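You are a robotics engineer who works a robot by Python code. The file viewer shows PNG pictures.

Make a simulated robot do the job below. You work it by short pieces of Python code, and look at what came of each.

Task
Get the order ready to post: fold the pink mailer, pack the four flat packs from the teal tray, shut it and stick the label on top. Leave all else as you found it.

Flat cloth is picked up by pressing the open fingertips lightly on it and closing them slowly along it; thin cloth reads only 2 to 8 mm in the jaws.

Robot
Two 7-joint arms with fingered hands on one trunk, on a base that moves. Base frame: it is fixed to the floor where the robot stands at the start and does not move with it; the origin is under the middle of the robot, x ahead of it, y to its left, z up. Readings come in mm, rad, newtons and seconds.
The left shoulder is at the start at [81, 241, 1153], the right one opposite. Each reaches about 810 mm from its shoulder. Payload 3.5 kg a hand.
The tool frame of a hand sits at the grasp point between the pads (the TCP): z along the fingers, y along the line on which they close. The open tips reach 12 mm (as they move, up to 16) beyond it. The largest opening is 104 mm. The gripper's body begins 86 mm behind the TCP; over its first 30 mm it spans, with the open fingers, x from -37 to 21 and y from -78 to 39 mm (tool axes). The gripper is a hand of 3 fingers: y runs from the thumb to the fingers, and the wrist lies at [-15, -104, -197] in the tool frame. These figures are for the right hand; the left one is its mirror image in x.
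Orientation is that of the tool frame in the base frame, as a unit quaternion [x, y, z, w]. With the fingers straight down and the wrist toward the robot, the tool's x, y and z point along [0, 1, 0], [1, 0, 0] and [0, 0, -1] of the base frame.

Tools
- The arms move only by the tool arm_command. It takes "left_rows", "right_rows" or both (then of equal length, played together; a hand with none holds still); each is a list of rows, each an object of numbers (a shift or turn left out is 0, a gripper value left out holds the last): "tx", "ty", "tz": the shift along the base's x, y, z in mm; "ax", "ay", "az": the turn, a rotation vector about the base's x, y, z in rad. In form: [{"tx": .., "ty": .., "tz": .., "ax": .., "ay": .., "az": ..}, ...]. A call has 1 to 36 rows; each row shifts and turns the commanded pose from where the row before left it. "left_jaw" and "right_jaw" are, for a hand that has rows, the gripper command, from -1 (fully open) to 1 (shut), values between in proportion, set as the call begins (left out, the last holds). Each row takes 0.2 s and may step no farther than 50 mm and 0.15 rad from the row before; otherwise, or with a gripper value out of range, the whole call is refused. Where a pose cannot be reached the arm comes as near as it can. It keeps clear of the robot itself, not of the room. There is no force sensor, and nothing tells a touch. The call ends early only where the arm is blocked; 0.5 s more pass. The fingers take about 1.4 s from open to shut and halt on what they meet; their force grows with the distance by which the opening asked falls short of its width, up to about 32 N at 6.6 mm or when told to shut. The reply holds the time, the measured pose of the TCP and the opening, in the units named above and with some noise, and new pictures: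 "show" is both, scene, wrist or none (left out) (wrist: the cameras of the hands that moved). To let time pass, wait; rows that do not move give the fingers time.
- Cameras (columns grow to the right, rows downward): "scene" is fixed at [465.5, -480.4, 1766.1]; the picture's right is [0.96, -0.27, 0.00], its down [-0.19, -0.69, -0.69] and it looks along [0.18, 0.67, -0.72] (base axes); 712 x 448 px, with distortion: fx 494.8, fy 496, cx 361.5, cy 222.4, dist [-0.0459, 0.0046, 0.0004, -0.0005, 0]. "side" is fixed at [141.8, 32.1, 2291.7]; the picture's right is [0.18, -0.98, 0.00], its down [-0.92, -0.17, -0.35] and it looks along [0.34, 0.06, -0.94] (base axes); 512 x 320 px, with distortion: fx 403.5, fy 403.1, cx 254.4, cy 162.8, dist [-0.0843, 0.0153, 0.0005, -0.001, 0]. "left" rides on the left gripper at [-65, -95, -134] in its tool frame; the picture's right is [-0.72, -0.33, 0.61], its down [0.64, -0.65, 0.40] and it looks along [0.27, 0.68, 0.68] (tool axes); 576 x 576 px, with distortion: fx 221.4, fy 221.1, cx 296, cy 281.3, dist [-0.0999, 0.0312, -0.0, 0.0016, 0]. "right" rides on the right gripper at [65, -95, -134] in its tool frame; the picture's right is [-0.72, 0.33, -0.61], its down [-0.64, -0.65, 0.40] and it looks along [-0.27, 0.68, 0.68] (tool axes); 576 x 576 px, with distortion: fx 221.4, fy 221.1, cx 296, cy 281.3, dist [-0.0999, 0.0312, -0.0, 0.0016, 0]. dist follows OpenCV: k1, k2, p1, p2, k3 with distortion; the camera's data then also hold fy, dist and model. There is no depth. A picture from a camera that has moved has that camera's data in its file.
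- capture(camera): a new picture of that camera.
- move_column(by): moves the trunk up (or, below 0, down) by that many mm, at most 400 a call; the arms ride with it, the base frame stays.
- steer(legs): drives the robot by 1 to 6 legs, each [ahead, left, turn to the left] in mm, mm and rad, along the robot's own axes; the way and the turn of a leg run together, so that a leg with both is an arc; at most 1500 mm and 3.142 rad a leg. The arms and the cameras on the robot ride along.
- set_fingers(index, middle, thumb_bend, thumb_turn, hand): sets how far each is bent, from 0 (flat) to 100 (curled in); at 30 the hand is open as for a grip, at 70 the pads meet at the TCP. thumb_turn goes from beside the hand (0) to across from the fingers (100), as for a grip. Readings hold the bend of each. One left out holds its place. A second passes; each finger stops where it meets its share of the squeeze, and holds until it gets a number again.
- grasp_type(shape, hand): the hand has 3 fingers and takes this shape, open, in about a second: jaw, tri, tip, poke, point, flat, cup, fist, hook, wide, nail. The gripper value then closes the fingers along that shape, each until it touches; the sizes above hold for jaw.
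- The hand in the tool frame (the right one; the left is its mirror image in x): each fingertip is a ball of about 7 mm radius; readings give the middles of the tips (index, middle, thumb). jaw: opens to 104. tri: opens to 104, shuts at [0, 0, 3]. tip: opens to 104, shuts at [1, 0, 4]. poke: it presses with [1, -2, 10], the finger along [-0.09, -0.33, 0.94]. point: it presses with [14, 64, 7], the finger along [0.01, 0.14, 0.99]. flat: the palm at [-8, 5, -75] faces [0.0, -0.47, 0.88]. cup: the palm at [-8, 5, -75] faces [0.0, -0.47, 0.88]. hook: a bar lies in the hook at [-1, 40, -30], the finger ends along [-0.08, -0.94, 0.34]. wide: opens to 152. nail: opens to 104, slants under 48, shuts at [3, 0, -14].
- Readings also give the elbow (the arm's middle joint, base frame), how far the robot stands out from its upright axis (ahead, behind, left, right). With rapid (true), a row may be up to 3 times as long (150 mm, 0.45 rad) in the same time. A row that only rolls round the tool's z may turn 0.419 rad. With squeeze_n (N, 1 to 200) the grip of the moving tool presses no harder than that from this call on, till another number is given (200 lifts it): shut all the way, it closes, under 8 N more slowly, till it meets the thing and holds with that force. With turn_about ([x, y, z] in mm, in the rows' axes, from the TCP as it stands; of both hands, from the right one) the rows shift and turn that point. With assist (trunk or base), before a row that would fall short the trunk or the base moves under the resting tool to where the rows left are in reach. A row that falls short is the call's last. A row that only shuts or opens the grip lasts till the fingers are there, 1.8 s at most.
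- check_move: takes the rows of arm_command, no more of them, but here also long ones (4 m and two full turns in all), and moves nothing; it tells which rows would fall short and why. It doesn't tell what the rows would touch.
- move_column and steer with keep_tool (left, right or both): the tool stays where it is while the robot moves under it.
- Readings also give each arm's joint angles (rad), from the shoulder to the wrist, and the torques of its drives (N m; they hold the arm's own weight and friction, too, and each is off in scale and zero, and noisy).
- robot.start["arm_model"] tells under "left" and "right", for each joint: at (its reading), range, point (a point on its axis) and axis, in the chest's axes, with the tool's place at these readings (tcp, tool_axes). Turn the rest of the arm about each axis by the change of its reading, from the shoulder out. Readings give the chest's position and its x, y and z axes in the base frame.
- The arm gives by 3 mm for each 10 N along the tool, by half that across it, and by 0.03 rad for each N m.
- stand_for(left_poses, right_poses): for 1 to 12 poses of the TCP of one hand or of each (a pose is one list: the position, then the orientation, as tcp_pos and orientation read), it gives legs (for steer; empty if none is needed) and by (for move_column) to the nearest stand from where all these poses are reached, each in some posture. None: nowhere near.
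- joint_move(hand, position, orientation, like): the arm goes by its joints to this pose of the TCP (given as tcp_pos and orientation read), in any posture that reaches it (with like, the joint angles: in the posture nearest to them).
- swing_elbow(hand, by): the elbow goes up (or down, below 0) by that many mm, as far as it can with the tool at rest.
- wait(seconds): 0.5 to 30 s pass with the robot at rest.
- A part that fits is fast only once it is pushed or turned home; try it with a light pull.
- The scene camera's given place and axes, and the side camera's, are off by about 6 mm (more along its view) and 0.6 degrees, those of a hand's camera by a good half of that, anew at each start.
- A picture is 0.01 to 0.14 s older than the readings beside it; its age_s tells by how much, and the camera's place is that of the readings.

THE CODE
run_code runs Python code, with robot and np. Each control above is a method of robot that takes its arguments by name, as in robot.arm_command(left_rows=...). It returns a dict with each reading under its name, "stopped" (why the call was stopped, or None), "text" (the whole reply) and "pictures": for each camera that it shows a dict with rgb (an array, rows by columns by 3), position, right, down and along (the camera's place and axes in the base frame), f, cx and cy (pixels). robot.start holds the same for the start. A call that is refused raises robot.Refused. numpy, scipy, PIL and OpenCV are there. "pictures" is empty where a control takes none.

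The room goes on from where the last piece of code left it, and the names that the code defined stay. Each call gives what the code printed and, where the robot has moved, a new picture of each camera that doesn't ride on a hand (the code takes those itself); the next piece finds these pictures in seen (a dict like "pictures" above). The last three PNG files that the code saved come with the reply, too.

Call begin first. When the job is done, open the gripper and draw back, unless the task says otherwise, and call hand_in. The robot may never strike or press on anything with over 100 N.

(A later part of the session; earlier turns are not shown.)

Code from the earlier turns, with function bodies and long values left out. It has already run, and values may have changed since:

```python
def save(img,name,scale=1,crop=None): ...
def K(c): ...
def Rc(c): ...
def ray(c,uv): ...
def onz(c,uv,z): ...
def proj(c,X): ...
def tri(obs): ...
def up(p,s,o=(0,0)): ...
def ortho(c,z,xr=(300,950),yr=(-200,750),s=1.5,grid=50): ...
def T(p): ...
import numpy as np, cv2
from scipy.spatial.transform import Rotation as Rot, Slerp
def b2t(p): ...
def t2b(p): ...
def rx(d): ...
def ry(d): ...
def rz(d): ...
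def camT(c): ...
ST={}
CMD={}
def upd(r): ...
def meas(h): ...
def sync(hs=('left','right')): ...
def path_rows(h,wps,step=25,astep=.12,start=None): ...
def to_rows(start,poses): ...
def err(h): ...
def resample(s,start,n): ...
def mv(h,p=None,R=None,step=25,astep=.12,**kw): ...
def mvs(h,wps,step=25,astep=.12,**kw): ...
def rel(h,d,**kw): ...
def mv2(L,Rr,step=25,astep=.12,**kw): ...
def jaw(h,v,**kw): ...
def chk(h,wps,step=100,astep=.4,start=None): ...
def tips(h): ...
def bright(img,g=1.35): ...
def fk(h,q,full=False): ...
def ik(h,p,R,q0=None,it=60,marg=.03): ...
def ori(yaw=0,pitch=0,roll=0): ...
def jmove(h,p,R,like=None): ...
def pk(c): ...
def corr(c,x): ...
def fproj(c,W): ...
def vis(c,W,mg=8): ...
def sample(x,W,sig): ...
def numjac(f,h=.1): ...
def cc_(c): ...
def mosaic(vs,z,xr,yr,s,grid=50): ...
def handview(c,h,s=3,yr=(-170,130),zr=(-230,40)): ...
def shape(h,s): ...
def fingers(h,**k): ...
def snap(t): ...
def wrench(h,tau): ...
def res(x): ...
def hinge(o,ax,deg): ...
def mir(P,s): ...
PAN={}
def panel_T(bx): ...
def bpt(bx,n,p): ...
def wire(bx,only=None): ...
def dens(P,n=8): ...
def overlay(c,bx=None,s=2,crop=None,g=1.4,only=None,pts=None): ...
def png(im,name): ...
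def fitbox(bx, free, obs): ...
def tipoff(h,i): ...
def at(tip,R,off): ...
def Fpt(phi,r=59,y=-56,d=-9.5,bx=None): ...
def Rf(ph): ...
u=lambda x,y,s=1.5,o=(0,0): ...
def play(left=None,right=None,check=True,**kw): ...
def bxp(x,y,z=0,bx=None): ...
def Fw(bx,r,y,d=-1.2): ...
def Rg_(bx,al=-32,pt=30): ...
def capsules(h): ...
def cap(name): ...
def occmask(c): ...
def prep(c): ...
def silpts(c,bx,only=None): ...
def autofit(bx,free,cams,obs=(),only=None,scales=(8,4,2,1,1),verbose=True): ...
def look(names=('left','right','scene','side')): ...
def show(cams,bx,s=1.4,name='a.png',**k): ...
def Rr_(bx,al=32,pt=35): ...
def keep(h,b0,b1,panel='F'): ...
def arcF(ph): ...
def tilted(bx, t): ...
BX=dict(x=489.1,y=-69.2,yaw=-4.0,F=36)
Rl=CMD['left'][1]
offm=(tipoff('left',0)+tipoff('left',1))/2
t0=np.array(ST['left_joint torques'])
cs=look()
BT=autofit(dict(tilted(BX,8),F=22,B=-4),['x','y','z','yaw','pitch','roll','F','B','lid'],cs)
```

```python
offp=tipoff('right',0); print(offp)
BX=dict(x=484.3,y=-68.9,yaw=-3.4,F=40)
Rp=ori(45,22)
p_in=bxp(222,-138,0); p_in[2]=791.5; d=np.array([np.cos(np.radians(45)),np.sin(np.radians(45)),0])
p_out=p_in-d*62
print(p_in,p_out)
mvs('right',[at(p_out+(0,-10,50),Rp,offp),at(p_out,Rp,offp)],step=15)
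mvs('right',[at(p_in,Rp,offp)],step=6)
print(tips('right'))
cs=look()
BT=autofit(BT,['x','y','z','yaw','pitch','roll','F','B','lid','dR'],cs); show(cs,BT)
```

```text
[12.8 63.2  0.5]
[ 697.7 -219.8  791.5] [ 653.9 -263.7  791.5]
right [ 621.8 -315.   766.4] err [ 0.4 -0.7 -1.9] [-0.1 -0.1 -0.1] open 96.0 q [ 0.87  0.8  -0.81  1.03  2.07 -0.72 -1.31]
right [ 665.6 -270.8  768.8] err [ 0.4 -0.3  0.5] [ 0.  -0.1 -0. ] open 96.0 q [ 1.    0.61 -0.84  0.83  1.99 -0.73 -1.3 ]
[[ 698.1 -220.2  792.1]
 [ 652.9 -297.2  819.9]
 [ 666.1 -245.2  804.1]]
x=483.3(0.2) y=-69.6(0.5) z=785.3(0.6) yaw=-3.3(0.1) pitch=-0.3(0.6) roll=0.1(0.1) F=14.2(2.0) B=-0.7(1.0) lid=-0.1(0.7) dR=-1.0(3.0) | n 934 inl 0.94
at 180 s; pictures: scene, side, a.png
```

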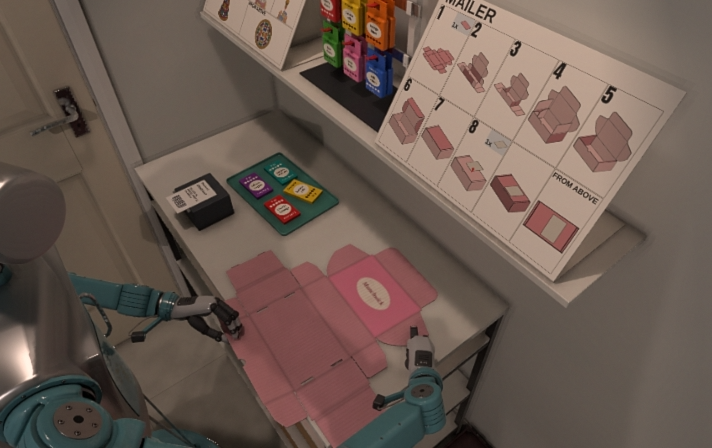

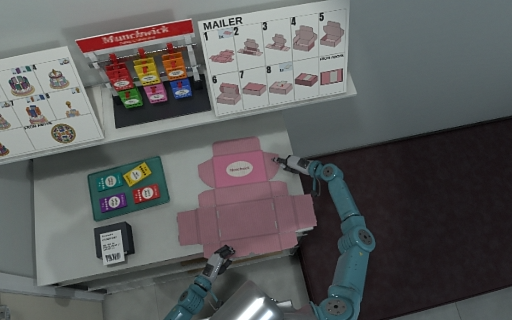

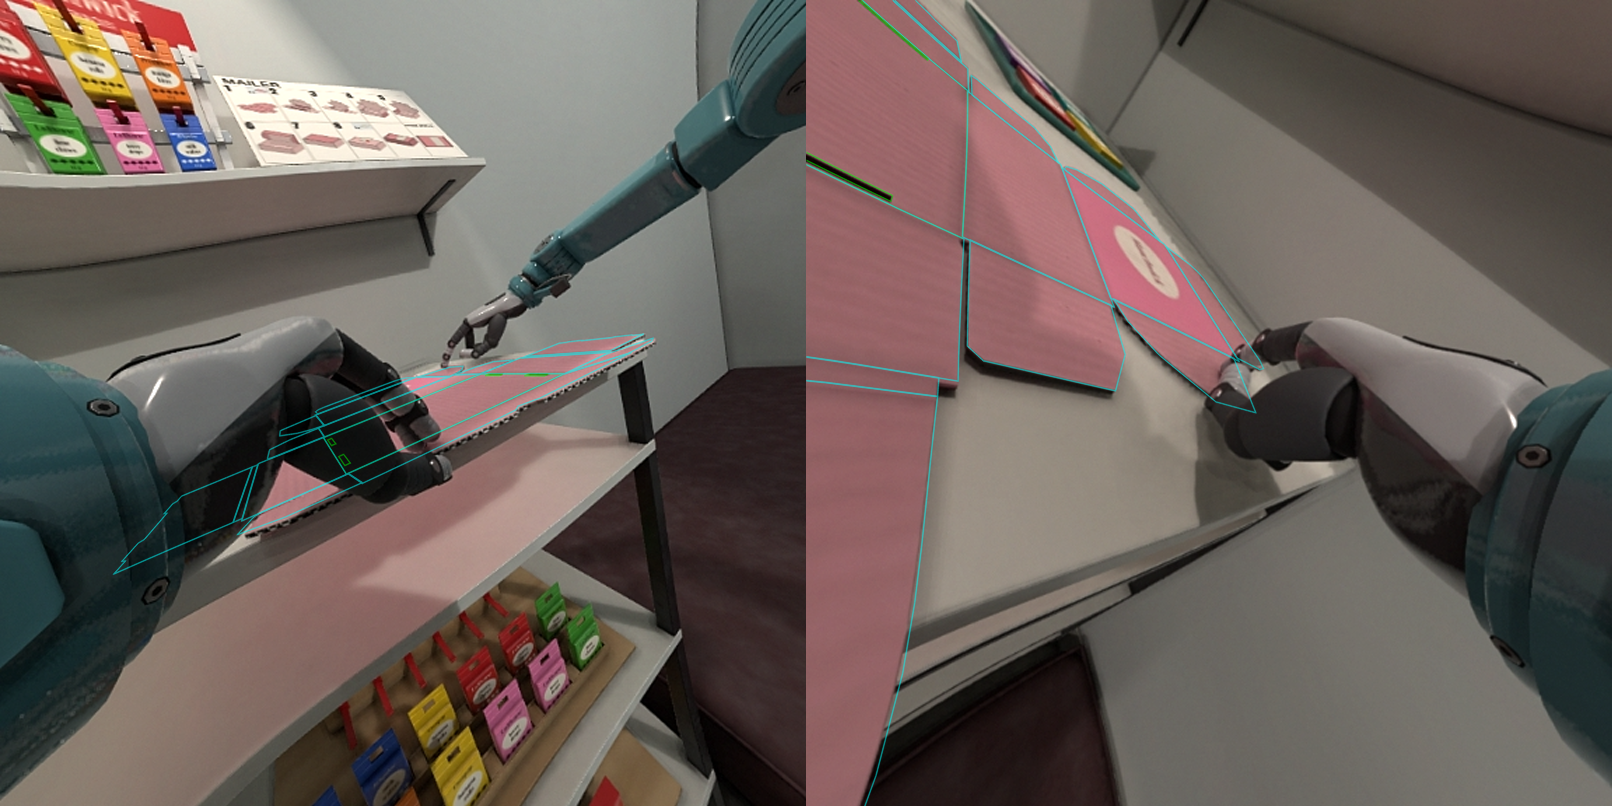

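```python
mvs('right',[at(p_in+(0,0,8),Rp,offp),at(p_out+(0,-10,15),Rp,offp)],step=10)
BX=dict(x=483.3,y=-69.6,yaw=-3.3,F=25)
mv('left',Fw(BX,54,65),Rl,step=5)
jaw('left',.6)
cs=look(); BX=autofit(BX,['x','y','yaw','F'],cs)
Rl2=ori(BX['yaw'],42)@ry(-40)
r=chk('left',[(Fw(BX,54,26),Rl2),(Fw(BX,54,26)+(18,0,125),ori(BX['yaw'],35)@ry(-40))])
```

```text
right [ 621.1 -324.6  783.1] err [-0.2 -0.3 -0.2] [-0.1 -0.1 -0.1] open 96.0 q [ 0.87  0.82 -0.77  1.05  2.04 -0.75 -1.27]
left [369.8   3.3 807.8] err [1.5 1.2 2.4] [ 0.1 -1.3  0.1] open 9.0 q [-0.01  0.55 -0.77  2.17 -0.31 -0.31  1.01]
left [369.    2.  806.5] err [ 0.7 -0.1  1.1] [ 0.1 -0.2 -0.1] open 20.2 q [ 0.    0.55 -0.78  2.16 -0.3  -0.32  1.02]
x=494.7(0.3) y=-62.2(0.4) yaw=1.4(0.1) F=22.5(1.2) | n 1042 inl 0.95
left left hand would fall short: row 3 (row 3: the arm would meet the robot's body; short by 29.0 mm and 0.035 rad; the last pose is in reach with the trunk moved by 50.0 mm; with assist the robot looks for a place from which the rows are in reach)
left fingertips at the last pose, as now bent (base frame): [[394.0, 110.0, 939.0], [390.0, 124.0, 929.0], [368.0, 107.0, 917.0]]
at 184 s; pictures: scene, side
```

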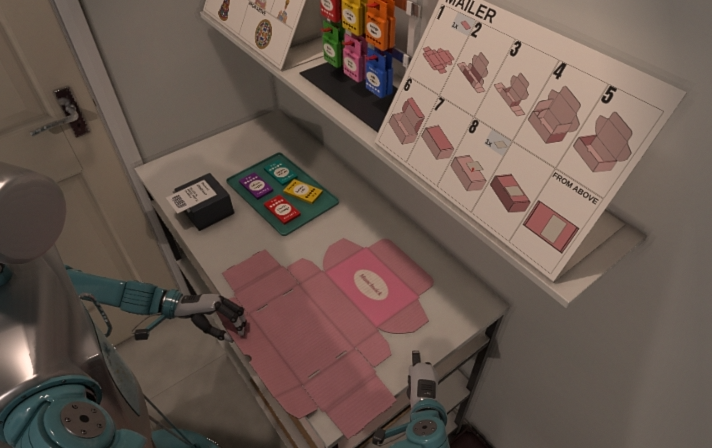

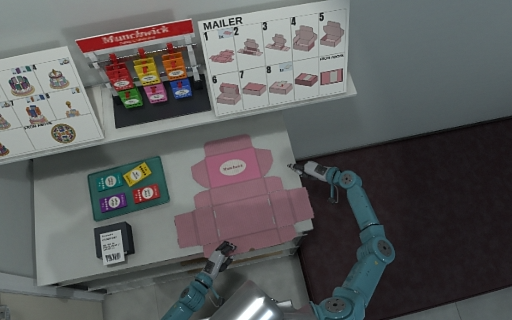

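```python
def liftpose(p0,ang,bx):
    c=bpt(bx,'tuck',(339,0,-2)); M=rz(bx['yaw'])@ry(ang)@rz(-bx['yaw']); return c+M@(p0-c)
p0=Fw(BX,53,26)
for R_ in (ori(-25,45)@ry(-15),ori(-35,45),ori(-20,45)@ry(-30)):
    r=chk('left',[(p0,R_),(liftpose(p0,7,BX),R_),(liftpose(p0,15,BX),R_)])
print(liftpose(p0,15,BX))
```

```text
left every row is in reach
left fingertips at the last pose, as now bent (base frame): [[395.0, 106.0, 931.0], [395.0, 123.0, 926.0], [372.0, 115.0, 908.0]]
left every row is in reach
left fingertips at the last pose, as now bent (base frame): [[395.0, 105.0, 930.0], [395.0, 122.0, 928.0], [372.0, 117.0, 908.0]]
left every row is in reach
left fingertips at the last pose, as now bent (base frame): [[394.0, 107.0, 932.0], [396.0, 123.0, 925.0], [372.0, 113.0, 908.0]]
[396.3 -38.6 920.7]
at 184 s; pictures: scene, side
```

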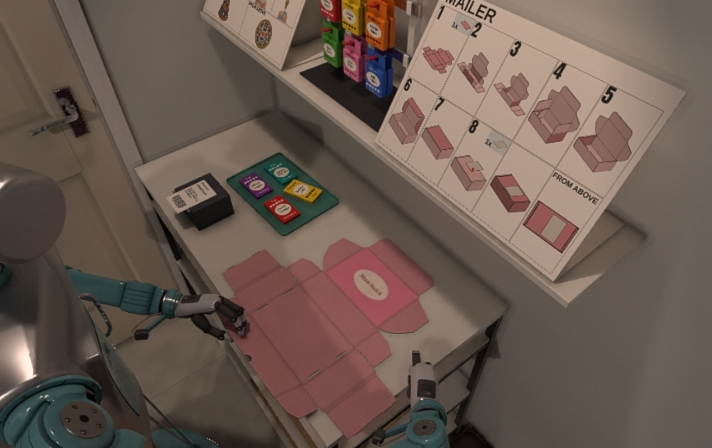

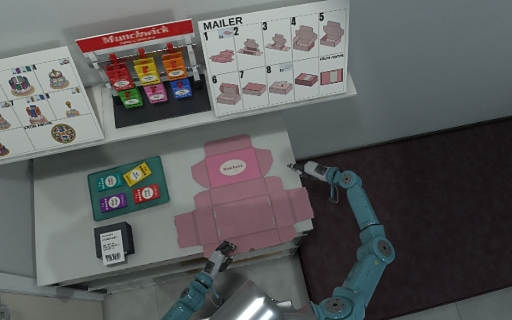

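```python
R_=ori(-20,45)@ry(-30)
mv('left',p0,R_,step=8)
jaw('left',1,squeeze_n=6)
mvs('left',[(liftpose(p0,a,BX),R_) for a in (3,6,9,12,15)],step=12)
cs=look()
b=dict(BX,pitch=15); b['x'],b['y'],b['z']=liftpose(bxp(0,0),15,BX)
BT=autofit(b,['x','y','z','yaw','pitch','roll','F','B','lid'],cs); show(cs,BT)
print(bpt(BT,'dR',[(162,-138),(198,-163),(247,-163)]))
```

```text
left [375.1 -38.2 802.7] err [-0.1  0.9 -0.2] [ 0.1 -0.2  0.1] open 20.6 q [-0.04  0.37 -0.75  2.   -0.45 -0.1   0.93]
left [374.9 -38.4 804. ] err [-0.3  0.7  1.1] [-0.1 -0.5  0.1] open 5.3 q [-0.04  0.37 -0.75  2.   -0.45 -0.1   0.93]
left [397.1 -38.8 921.1] err [ 0.8 -0.2  0.4] [ 0.2 -0.1  0. ] open 3.0 q [ 0.26  0.49 -0.89  2.34 -0.24 -0.57  0.95]
x=503.3(0.4) y=-59.9(0.5) z=862.9(0.7) yaw=0.9(0.2) pitch=15.2(0.6) roll=4.6(0.2) F=27.6(1.6) B=1.8(1.1) lid=1.7(0.9) | n 961 inl 0.89
[[ 659.7 -195.3  813.2]
 [ 694.8 -219.8  803.9]
 [ 742.8 -219.3  794. ]]
at 190 s; pictures: scene, side, a.png
```

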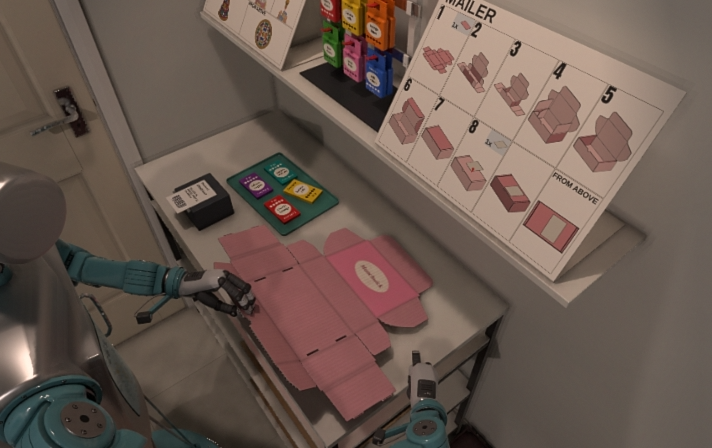

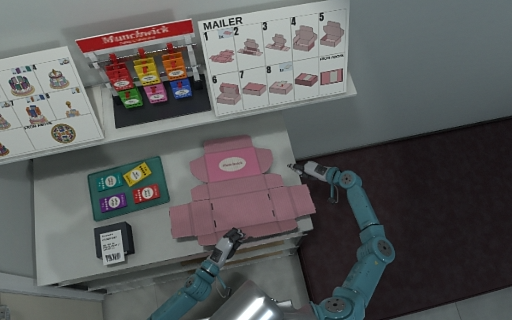

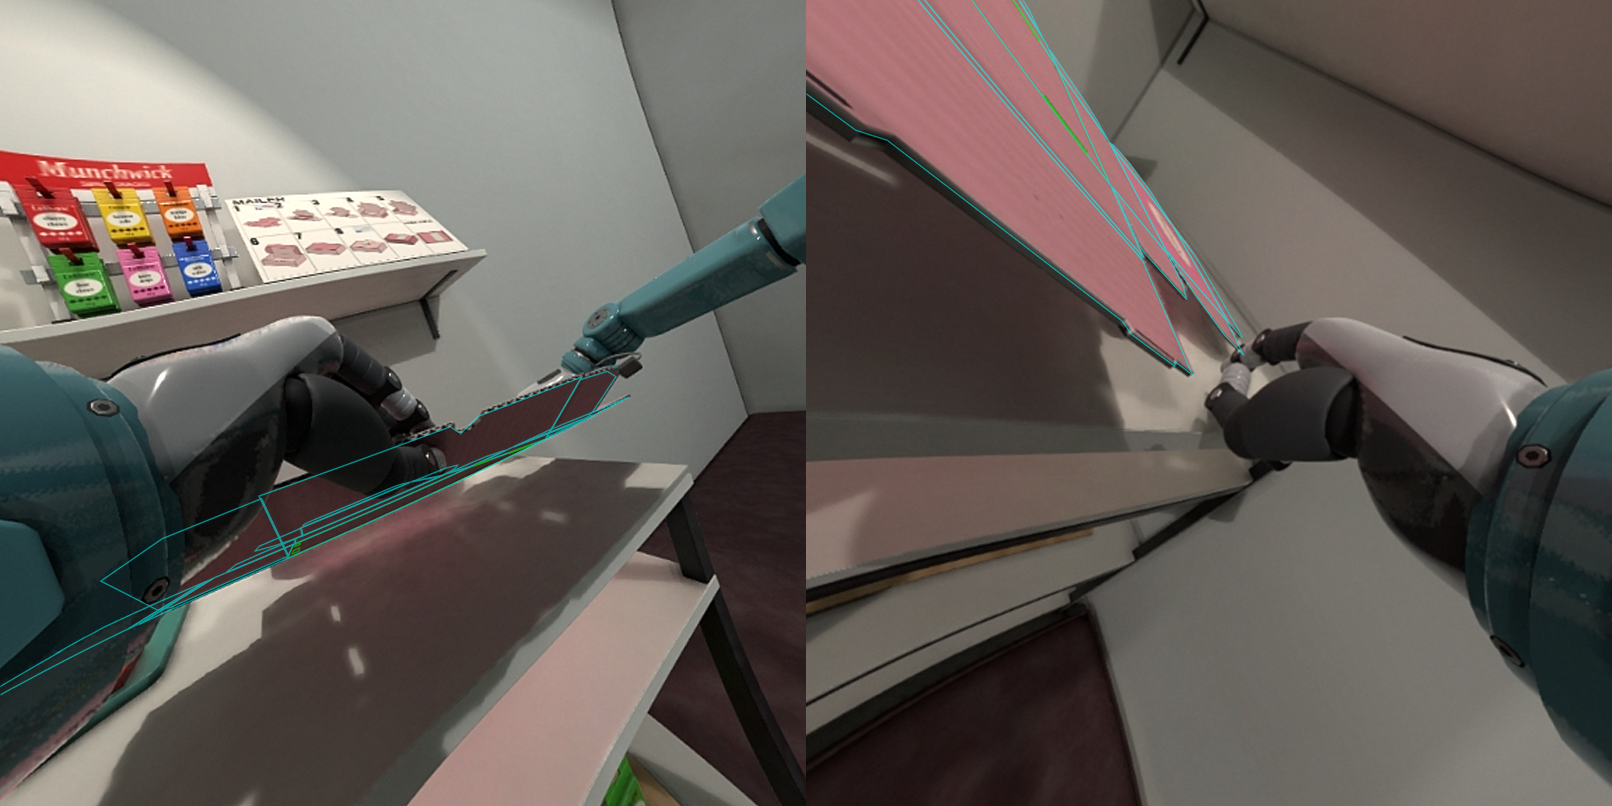

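```python
Rp=ori(58,22)
pa=bpt(BT,'dR',(170,-180)); pb=bpt(BT,'dR',(188,-148)); pc=bpt(BT,'dR',(201,-126)); print(pa,pb,pc)
pa[2]=791;pb[2]=791;pc[2]=794
mvs('right',[at(pa+(-5,-10,10),Rp,offp),at(pa,Rp,offp)],step=8)
mvs('right',[at(pb,Rp,offp),at(pc,Rp,offp)],step=5)
cs=look()
BT=autofit(BT,['x','y','z','yaw','pitch','roll','F','B','lid','dR'],cs); show(cs,BT)
png(overlay(cs[2],None,4,(300,220,480,420)),'b.png')
```

```text
[ 667.3 -237.1  808.3] [ 685.1 -205.   807.1] [ 698.  -182.9  806.2]
right [ 645.4 -295.3  768.3] err [-1.7 -1.5  0.5] [ 0.2 -0.1 -0.3] open 96.0 q [ 1.14  0.49 -0.76  0.37  2.04 -1.13 -1.69]
Traceback (most recent call last):
  File "code42", line 6, in <module>
    mvs('right',[at(pb,Rp,offp),at(pc,Rp,offp)],step=5)
    ~~~^^^^^^^^^^^^^^^^^^^^^^^^^^^^^^^^^^^^^^^^^^^^^^^^
  File "code25", line 13, in play
    if 'short' in t: raise RuntimeError('PRECHECK (n=%d): '%len(idx)+' | '.join(l for l in t.split('\n') if 'short' in l))
                     ^^^^^^^^^^^^^^^^^^^^^^^^^^^^^^^^^^^^^^^^^^^^^^^^^^^^^^^^^^^^^^^^^^^^^^^^^^^^^^^^^^^^^^^^^^^^^^^^^^^^^
RuntimeError: PRECHECK (n=14): right hand would fall short: row 10 (row 10: the arm is stretched; short by 5.0 mm and 0.0 rad; the last pose is in reach with the trunk moved by -100.0 mm; with assist the robot looks for a place from which the rows are in reach)
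at 192 s; pictures: scene, side
```

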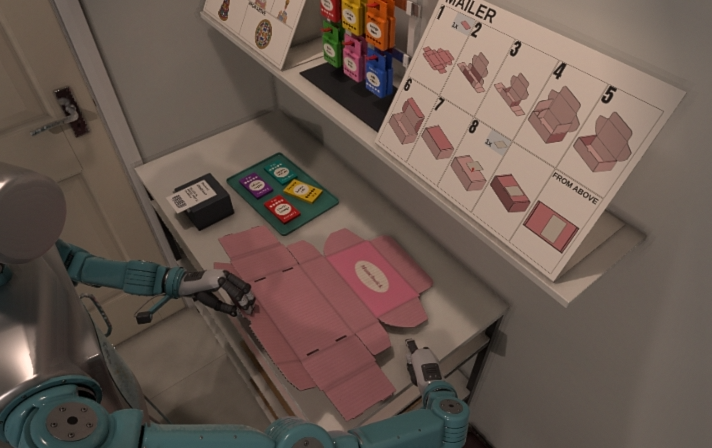

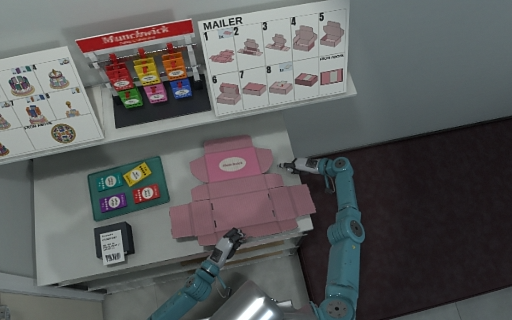

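```python
Rp=ori(50,19)
pa=bpt(BT,'dR',(168,-172)); pb=bpt(BT,'dR',(186,-147)); pc=bpt(BT,'dR',(200,-129))
pa[2]=791;pb[2]=791;pc[2]=794
mvs('right',[at(pa,Rp,offp)],step=8)
mvs('right',[at(pb,Rp,offp),at(pc,Rp,offp)],step=5)
cs=look()
BT=autofit(BT,['x','y','z','yaw','pitch','roll','F','B','lid','dR'],cs); show(cs,BT)
png(overlay(cs[2],None,4,(300,220,480,420)),'b.png')
```

```text
right [ 637.1 -283.1  771.4] err [0.4 0.2 0.5] [-0.3 -0.   0. ] open 96.0 q [ 0.99  0.7  -0.88  0.92  1.99 -0.8  -1.28]
right [ 669.9 -240.9  774.8] err [ 1.7 -0.8  0.9] [-0.  -0.   0.1] open 96.0 q [ 1.08  0.55 -0.9   0.77  1.94 -0.8  -1.27]
x=506.4(0.4) y=-51.2(0.3) z=864.3(0.6) yaw=6.4(0.1) pitch=15.1(0.6) roll=4.2(0.2) F=26.5(1.5) B=0.2(1.3) lid=3.1(1.1) dR=-2.2(3.8) | n 816 inl 0.92
at 195 s; pictures: scene, side, a.png, b.png
```

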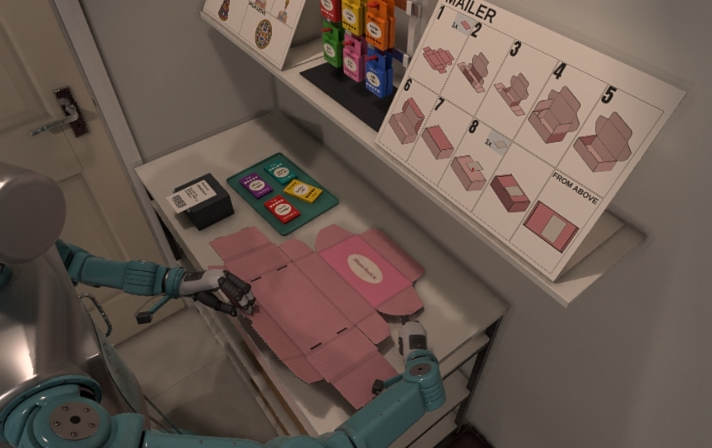

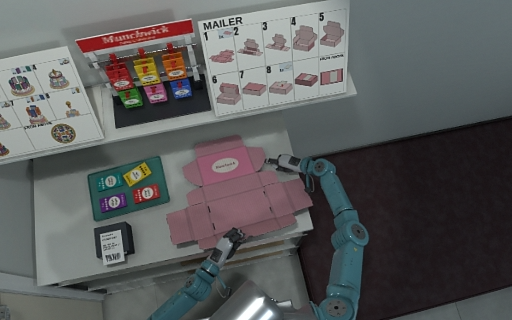

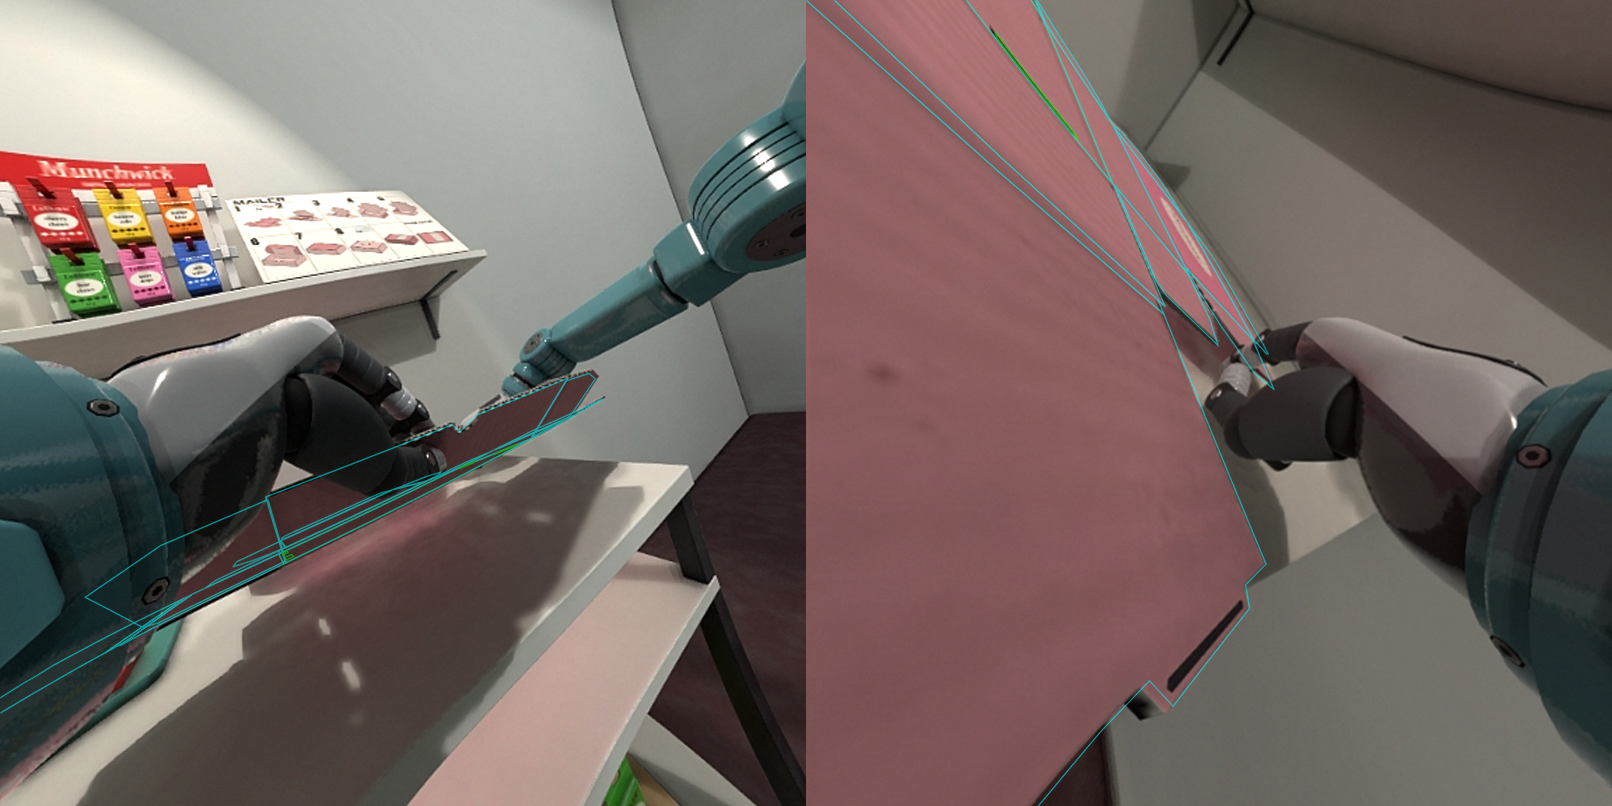

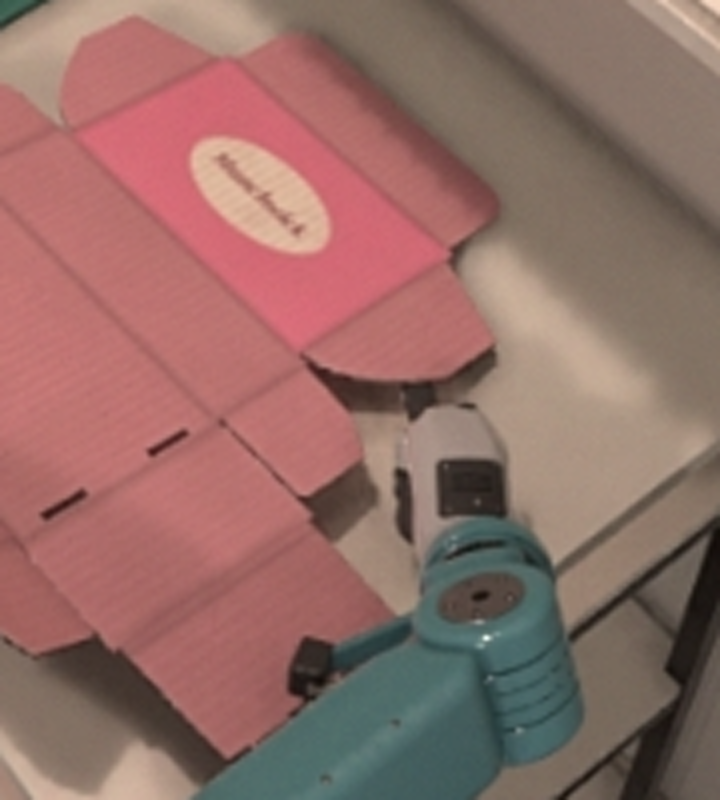

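```python
mvs('right',[at(pa+(-8,-15,2),Rp,offp),at(pa+(-30,-40,110),Rp,offp)],step=12)
cs=look(); BT=autofit(BT,['x','y','z','yaw','pitch','roll','F','B','lid'],cs)
tail=bpt(BT,'tuck',(339,0,0)); print(tail)
BXn=dict(yaw=BT['yaw']-1,F=24); v=rz(BXn['yaw'])@np.array([339,0,0]); BXn['x'],BXn['y']=tail[0]-v[0],tail[1]-v[1]; print(BXn)
p1=Fw(BXn,53,26); print(p1,CMD['left'][0],liftpose(p1,15,BXn))
mvs('left',[(liftpose(p1,a,BXn),R_) for a in (12,9,6,3,0.3)],step=12)
cs=look(); BX=autofit(BXn,['x','y','yaw','F'],cs)
```

```text
right [ 606.8 -323.6  880.6] err [ 0.1 -0.3 -0.3] [-0.1 -0.1  0.1] open 96.0 q [ 1.03  0.98 -0.84  1.29  1.96 -0.88 -0.99]
x=505.2(0.3) y=-49.8(0.4) z=862.5(0.5) yaw=5.8(0.1) pitch=13.4(0.5) roll=7.6(0.1) F=29.7(1.2) B=0.9(1.3) lid=1.5(1.4) | n 1022 inl 0.89
[835.4 -17.5 793.1]
{'yaw': 4.8, 'F': 24, 'x': np.float64(497.57809723213734), 'y': np.float64(-45.88240261757575)}
[377.4 -29.9 804.2] [396.3 -38.6 920.7] [398.7 -28.1 921.8]
left [376.9 -28.8 808.8] err [-0.7  1.1  2.2] [-0.2 -0.7  0.1] open 3.6 q [-0.04  0.4  -0.74  2.02 -0.45 -0.09  0.94]
x=494.2(0.2) y=-45.5(0.4) yaw=4.9(0.1) F=25.2(0.5) | n 1066 inl 0.95
at 202 s; pictures: scene, side
```

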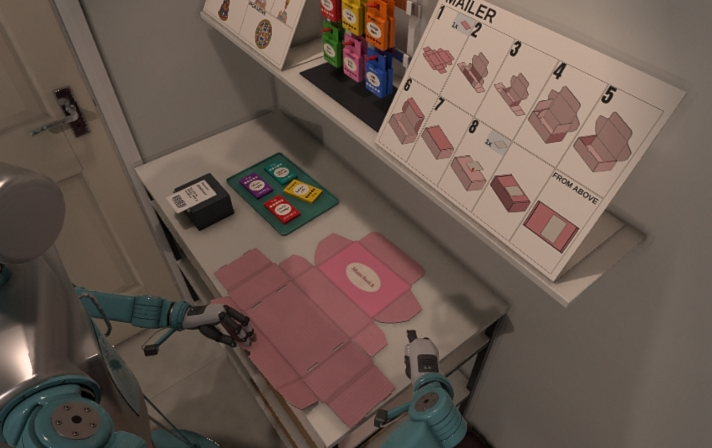

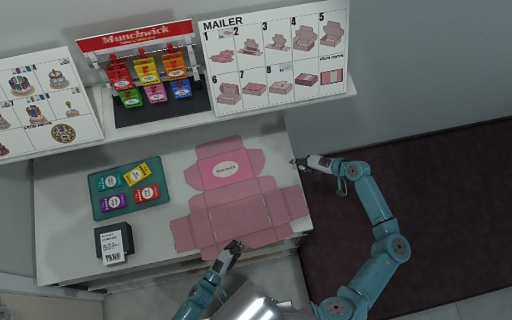

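```python
open('col.py','w').write(r'''
from matplotlib.path import Path as _MP
''' if False else '')
open('col.py','w').write(r'''
GRID={}
for n,v in PAN.items():
    Pf=np.array(v[3],float); lo,hi=Pf.min(0),Pf.max(0)
    g=np.stack(np.meshgrid(np.arange(lo[0],hi[0],4),np.arange(lo[1],hi[1],4)),-1).reshape(-1,2)
    g=g[[cv2.pointPolygonTest(Pf.astype(np.float32),(float(a),float(b)),False)>0 for a,b in g]]
    Q=np.roll(Pf,-1,0); e=np.concatenate([a+(b-a)*np.linspace(0,1,max(1,int(np.linalg.norm(b-a)/3)),endpoint=False)[:,None] for a,b in zip(Pf,Q)])
    g=np.r_[g,e]; GRID[n]=np.c_[g,np.full(len(g),-1.)]
def two_link(a,b,l1,l2,sgn):
    d=b-a; L=np.linalg.norm(d[1:]); L_=min(L,l1+l2-.01); t=(l1*l1-l2*l2+L_*L_)/(2*L_); hgt=np.sqrt(max(0,l1*l1-t*t))
    u=np.r_[0,d[1:]]/L; n=np.array([0,u[2],-u[1]])*sgn
    return a+d*t/L+n*hgt
def handcaps(h,p,R,ft=None):
    m=np.array([1 if h=='right' else -1,1,1.]); ft=np.array(ST[h+'_fingertips'] if ft is None else ft,float)*m
    C=[('wrist',(-15,-104,-197),(-13,-75,-165),44),('ring',(-12,-62,-148),(-12,-57,-141),32),('palm',(6,-45,-118),(8,27,-87),15),('palm',(-18,-45,-118),(-14,27,-87),15),
       ('cam',(65,-97,-136),(72,-116,-153),17),('camarm',(20,-78,-145),(65,-100,-140),10)]
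    for i,nm in((0,'idx'),(1,'mid')):
        k=np.array([(8,-11)[i],33,-85.]); L=np.linalg.norm((ft[i]-k)[1:]); l1=(50,53)[i]
        l2=np.interp(L,[45,75,90,100],[40,42,(45,48)[i],(46,50)[i]]); mid=two_link(k,ft[i],l1,l2,1)
        C+=[(nm+'1',k,mid,9.5),(nm+'2',mid,mid+(ft[i]-mid)*.75,8),(nm+'T',ft[i],ft[i],7)]
    k0=np.array([0,-33,-97.]); L=np.linalg.norm(ft[2]-k0); d=(ft[2]-k0)/L; n=np.array([0,-d[2],d[1]]); bow=np.sqrt(max(0,107**2-L**2))*.33
    k1=k0+d*L*.38+n*bow*.8; k2=k0+d*L*.8+n*bow*.7
    C+=[('th0',k0+d*12,k1-d*8,17),('th1',k1,k2,10.5),('thT',k2+(ft[2]-k2)*.5,ft[2],7)]
    return [(nm,p+R@(np.array(a,float)*m),p+R@(np.array(b,float)*m),r) for nm,a,b,r in C]
def segd(X,a,b):
    d=b-a; t=np.clip((X-a)@d/max(1e-9,d@d),0,1); return np.linalg.norm(X-a-t[:,None]*d,axis=1)
def clear(h,pose,bx,ft=None,thr=8,other=None):
    Tm=panel_T(bx); out=[]; Cs=handcaps(h,*pose,ft)
    for n,g in GRID.items():
        X=g@Tm[n][:3,:3].T+Tm[n][:3,3]
        for nm,a,b,r in Cs:
            d=segd(X,a,b).min()-r-1
            if d<thr: out.append((round(d,1),nm,n))
    for nm,a,b,r in Cs:
        for q in(a,b):
            if q[0]>397-r and q[1]>-303-r and q[2]-r-781.5<thr: out.append((round(q[2]-r-781.5,1),nm,'TABLE')); break
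    if other is not None:
        for n2,a2,b2,r2 in handcaps('left' if h=='right' else 'right',*other):
            X=a2+(b2-a2)*np.linspace(0,1,12)[:,None]
            for nm,a,b,r in Cs:
                d=segd(X,a,b).min()-r-r2
                if d<thr+7: out.append((round(d,1),nm,'OTHER_'+n2))
    return ' '.join('%s/%s:%.0f'%(a,b,d) for d,a,b in sorted(out)[:8])
def frameof(M,bx):
    b=dict(bx); e=Rot.from_matrix(M[:3,:3]).as_euler('ZYX',degrees=True); b['yaw'],b['pitch'],b['roll']=e; b['x'],b['y'],b['z']=M[:3,3]; return b
def fixed_panel(bx,panel,**ang):
    # change angles while 'panel' stays where it is
    b=dict(bx,**ang); M=panel_T(bx)[panel]@np.linalg.inv(panel_T(b)[panel])@panel_T(b)['base']; return frameof(M,b)
''')
exec(open('col.py').read())
Rp=ori(84,-3); pp=bxp(110,-20,7)
pr=at(pp+(0,0,-4),Rp,offp)
loc=np.linalg.inv(panel_T(BX)['F'])@np.r_[CMD['left'][0],1]; print(loc)
def Lp(a):
    b=fixed_panel(BX,'B',B=a,F=BX['F']+min(6,a*.4)); return b,((panel_T(b)['F']@loc)[:3],ori(-20,np.interp(a,[0,15,55],[45,42,10]))@ry(np.interp(a,[0,55],[-30,-15])))
for a in (0,20,40,55):
    b,pl=Lp(a); print(a,pl[0],'R:',clear('right',pr,b,other=pl),'| L:',clear('left',pl,b))
r=chk('right',[at(pp+(0,0,50),Rp,offp),pr]); r=chk('left',[Lp(a)[1] for a in (10,20,30,40,55)])
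```

```text
[-120.3   25.5    1.3    1. ]
0 [377.5 -29.9 806.6] R: idxT/B:-3 idxT/TABLE:-1 idx2/B:7 | L: idxT/F:-2 th1/F:-2 midT/F:-2 thT/F:0 idx2/F:6
20 [400.4 -27.9 871.7] R: idxT/B:-3 idxT/TABLE:-1 idx2/B:7 | L: idxT/F:-3 thT/F:-0 midT/F:2 idx2/F:3 th1/F:4
40 [440.1 -24.5 921.6] R: idxT/B:-3 idxT/TABLE:-1 idx2/B:7 | L: idxT/F:-3 thT/F:-1 idx2/F:2 midT/F:3 th1/F:4
55 [479.8 -21.1 948.4] R: idxT/B:-3 idxT/TABLE:-1 idx2/B:7 | L: idxT/F:-3 thT/F:-2 idx2/F:1 midT/F:4 th1/F:5
right every row is in reach
right fingertips at the last pose, as now bent (base frame): [[583.0, 174.0, 787.0], [623.0, 117.0, 848.0], [586.0, 143.0, 814.0]]
left every row is in reach
left fingertips at the last pose, as now bent (base frame): [[458.0, 154.0, 947.0], [459.0, 170.0, 944.0], [443.0, 161.0, 944.0]]
at 202 s; pictures: scene, side
```

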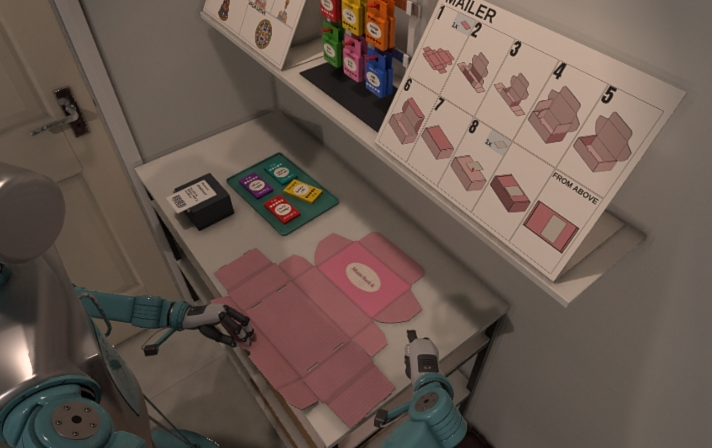

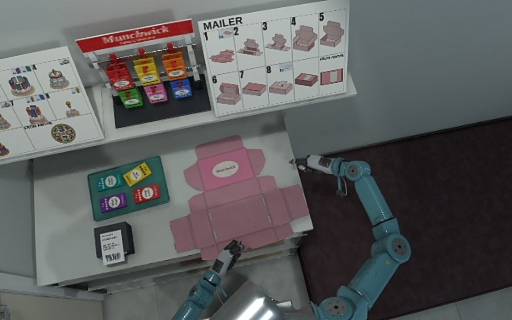

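```python
mvs('right',[at(pp+(0,-20,80),Rp,offp),at(pp+(0,0,12),Rp,offp)])
mvs('right',[at(pp+(0,0,-5),Rp,offp)],step=4); print(tips('right')[0],ST['right_fingertips'][0])
t0=np.array(ST['left_joint torques'])
mvs('left',[Lp(a)[1] for a in range(4,33,4)],step=8)
cs=look(); BT=autofit(Lp(32)[0],['x','y','z','yaw','pitch','roll','F','B','lid'],cs); print(tips('right')[0],err('right'))
```

```text
right [ 611.1 -119.2  805.1] err [-0.5  0.9 -1.4] [ 0.1  0.  -0.1] open 96.0 q [ 1.33  0.32 -1.18  0.81  1.65 -1.2  -1.15]
right [ 611.6 -120.5  790.8] err [-0.  -0.4  1.3] [ 0.5 -0.2 -0. ] open 96.0 q [ 1.31  0.3  -1.16  0.76  1.66 -1.18 -1.2 ]
[604.4 -56.3 788. ] [13.9, 63.1, 0.1]
left [420.6 -26.2 904.4] err [-1.6 -0.1  1.1] [-0.1  0.  -0.2] open 1.2 q [ 0.47  0.42 -0.9   2.35  0.01 -1.06  0.87]
x=505.5(0.4) y=-44.1(0.3) z=818.9(0.5) yaw=5.0(0.1) pitch=28.1(0.5) roll=0.3(0.1) F=36.1(1.2) B=24.5(1.1) lid=3.7(1.1) | n 833 inl 0.94
[605.7 -55.6 789.7] (array([1.1, 0.9, 3. ]), array([ 1.1, -0.2, -0.2]))
at 209 s; pictures: scene, side
```

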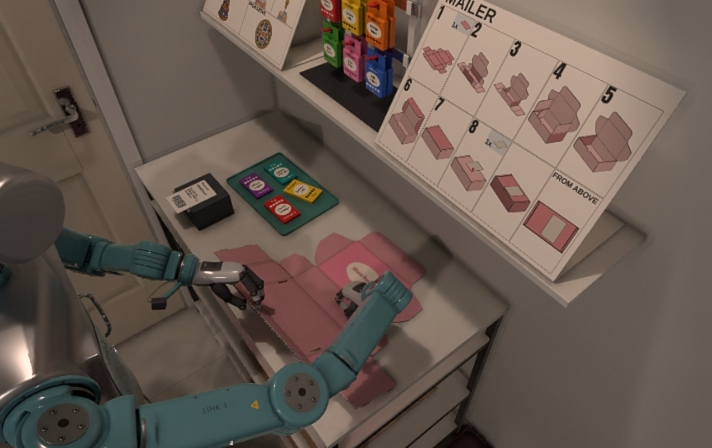

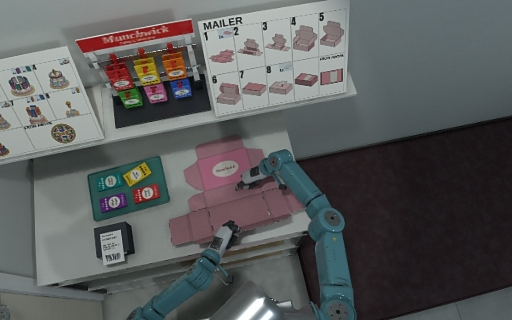

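```python
b,pl=Lp(62); print(clear('right',CMD['right'],b,other=pl))
rel('right',(0,0,-1.5))
mvs('left',[Lp(a)[1] for a in range(36,63,4)],step=8)
upd(robot.wait(seconds=6))
cs=look(); BT=autofit(dict(Lp(56)[0],F=40),['x','y','z','yaw','pitch','roll','F','B','lid'],cs); print(tips('right')[0],err('right')); show(cs,BT)
```

```text
idxT/B:-5 cam/eFR:-4 idxT/TABLE:-3 idx2/B:5 idx2/TABLE:7
right [ 614.4 -117.7  792.4] err [2.8 2.4 4.4] [ 1.1 -0.2 -0.2] open 0.0 q [ 1.31  0.3  -1.16  0.76  1.66 -1.18 -1.2 ]
left [495.  -17.8 954.7] err [ 0.5  2.  -0.2] [-0.  -0.   0.1] open 1.3 q [ 0.92  0.23 -0.78  2.07  0.47 -1.55  0.79]
x=529.1(0.3) y=-41.6(0.3) z=840.9(0.3) yaw=4.6(0.2) pitch=57.7(0.3) roll=0.1(0.2) F=33.8(1.2) B=58.6(0.8) lid=-0.8(1.0) | n 816 inl 0.81
[605.2 -56.3 788.5] (array([1. , 0.2, 2.9]), array([ 0.9, -0.2, -0.2]))
at 219 s; pictures: scene, side, a.png
```

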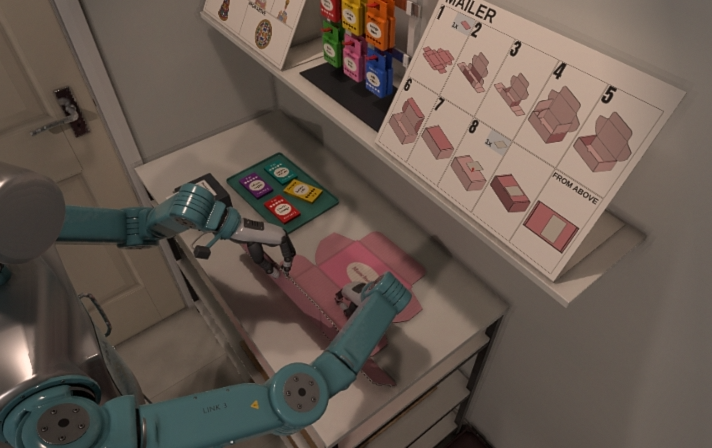

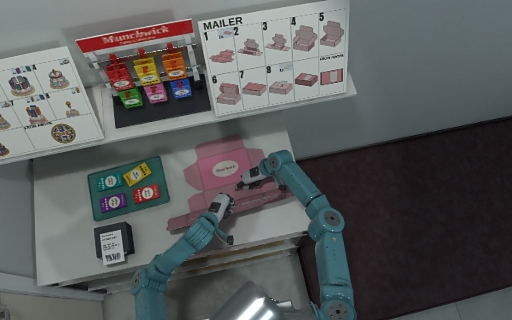

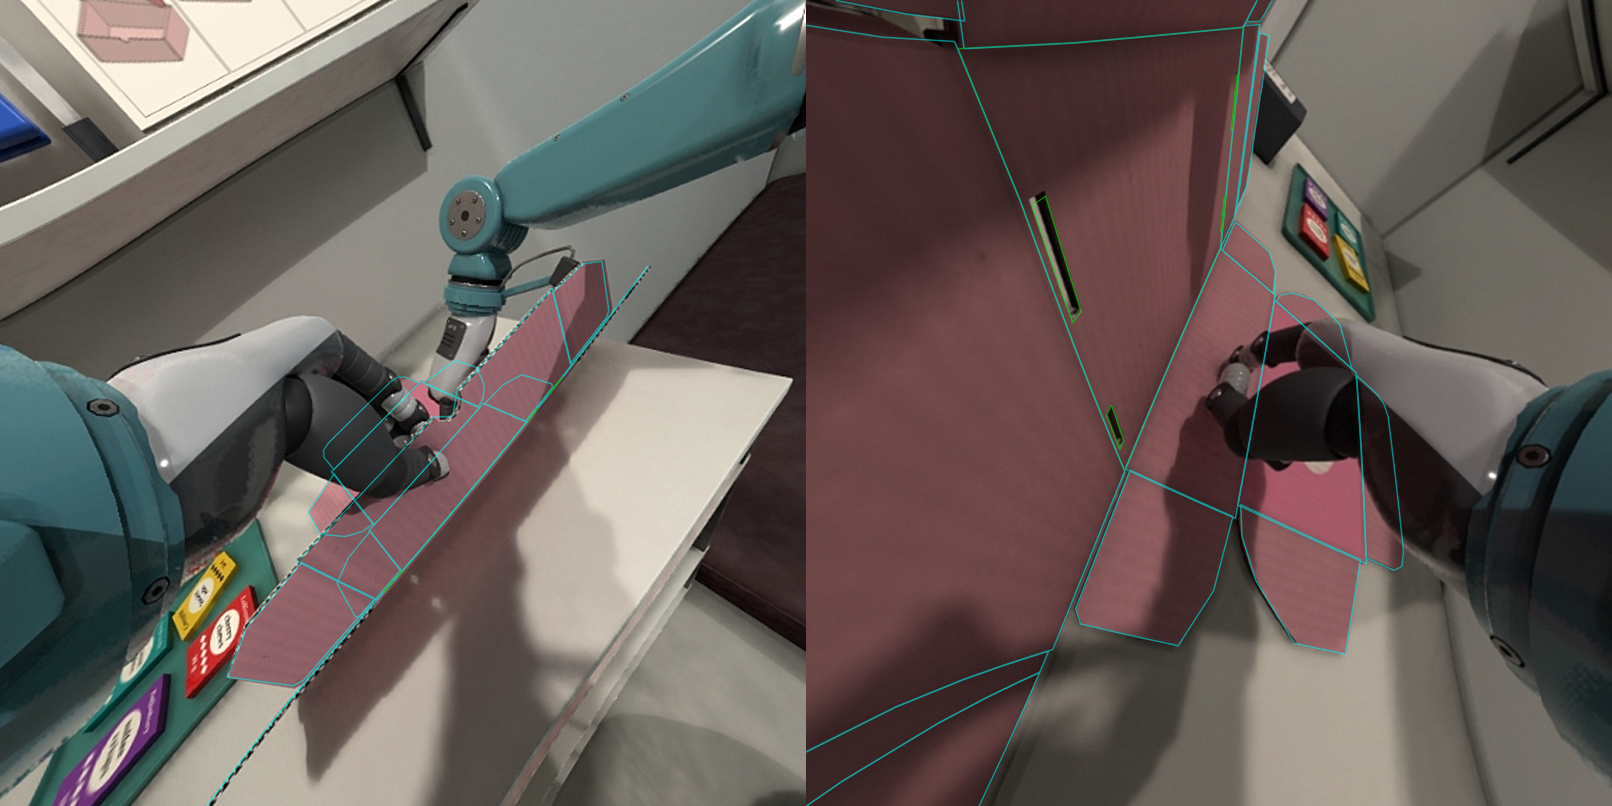

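```python
mvs('left',[Lp(a)[1] for a in range(58,37,-4)],step=10)
mvs('right',[at(pp+(0,0,25),Rp,offp),at(pp+(10,-60,90),Rp,offp)],step=12)
mvs('right',[at((590,-270,900),ori(65,8),offp)])
cs=look(); BT=autofit(dict(Lp(36)[0],F=30),['x','y','z','yaw','pitch','roll','F','B','lid'],cs)
mvs('left',[Lp(a)[1] for a in range(34,1,-4)],step=10)
cs=look(); BX=autofit(dict(BX,B=33),['x','y','yaw','F','B','lid'],cs); show(cs,BX)
```

```text
left [435.6 -24.8 919.4] err [0.2 0.1 2.1] [-0.1 -0.2  0.3] open 1.5 q [ 0.58  0.37 -0.88  2.33  0.13 -1.24  0.86]
right [ 621.4 -180.1  883.2] err [-0.3  0.  -1.3] [-0.  -0.1 -0. ] open 0.2 q [ 1.45  0.45 -1.14  0.87  1.71 -1.36 -1.16]
right [ 577.9 -331.7  890.8] err [ 2.8  0.5 -0.9] [-0.2 -0.  -0.1] open 0.2 q [ 1.2   0.96 -0.95  1.23  1.91 -1.2  -1.09]
x=512.8(0.4) y=-52.7(0.4) z=823.4(0.5) yaw=-2.9(0.2) pitch=37.2(0.4) roll=0.3(0.2) F=28.2(1.0) B=37.3(1.3) lid=0.2(1.4) | n 1067 inl 0.91
left [378.9 -29.4 813.7] err [0.1 0.4 0.1] [-0.  -0.   0.1] open 1.5 q [-0.01  0.42 -0.77  2.05 -0.47 -0.16  0.99]
x=493.2(0.3) y=-60.8(0.4) yaw=-2.4(0.1) F=29.5(0.7) B=32.5(1.0) lid=-1.7(1.5) | n 1109 inl 0.88
at 230 s; pictures: scene, side, a.png
```

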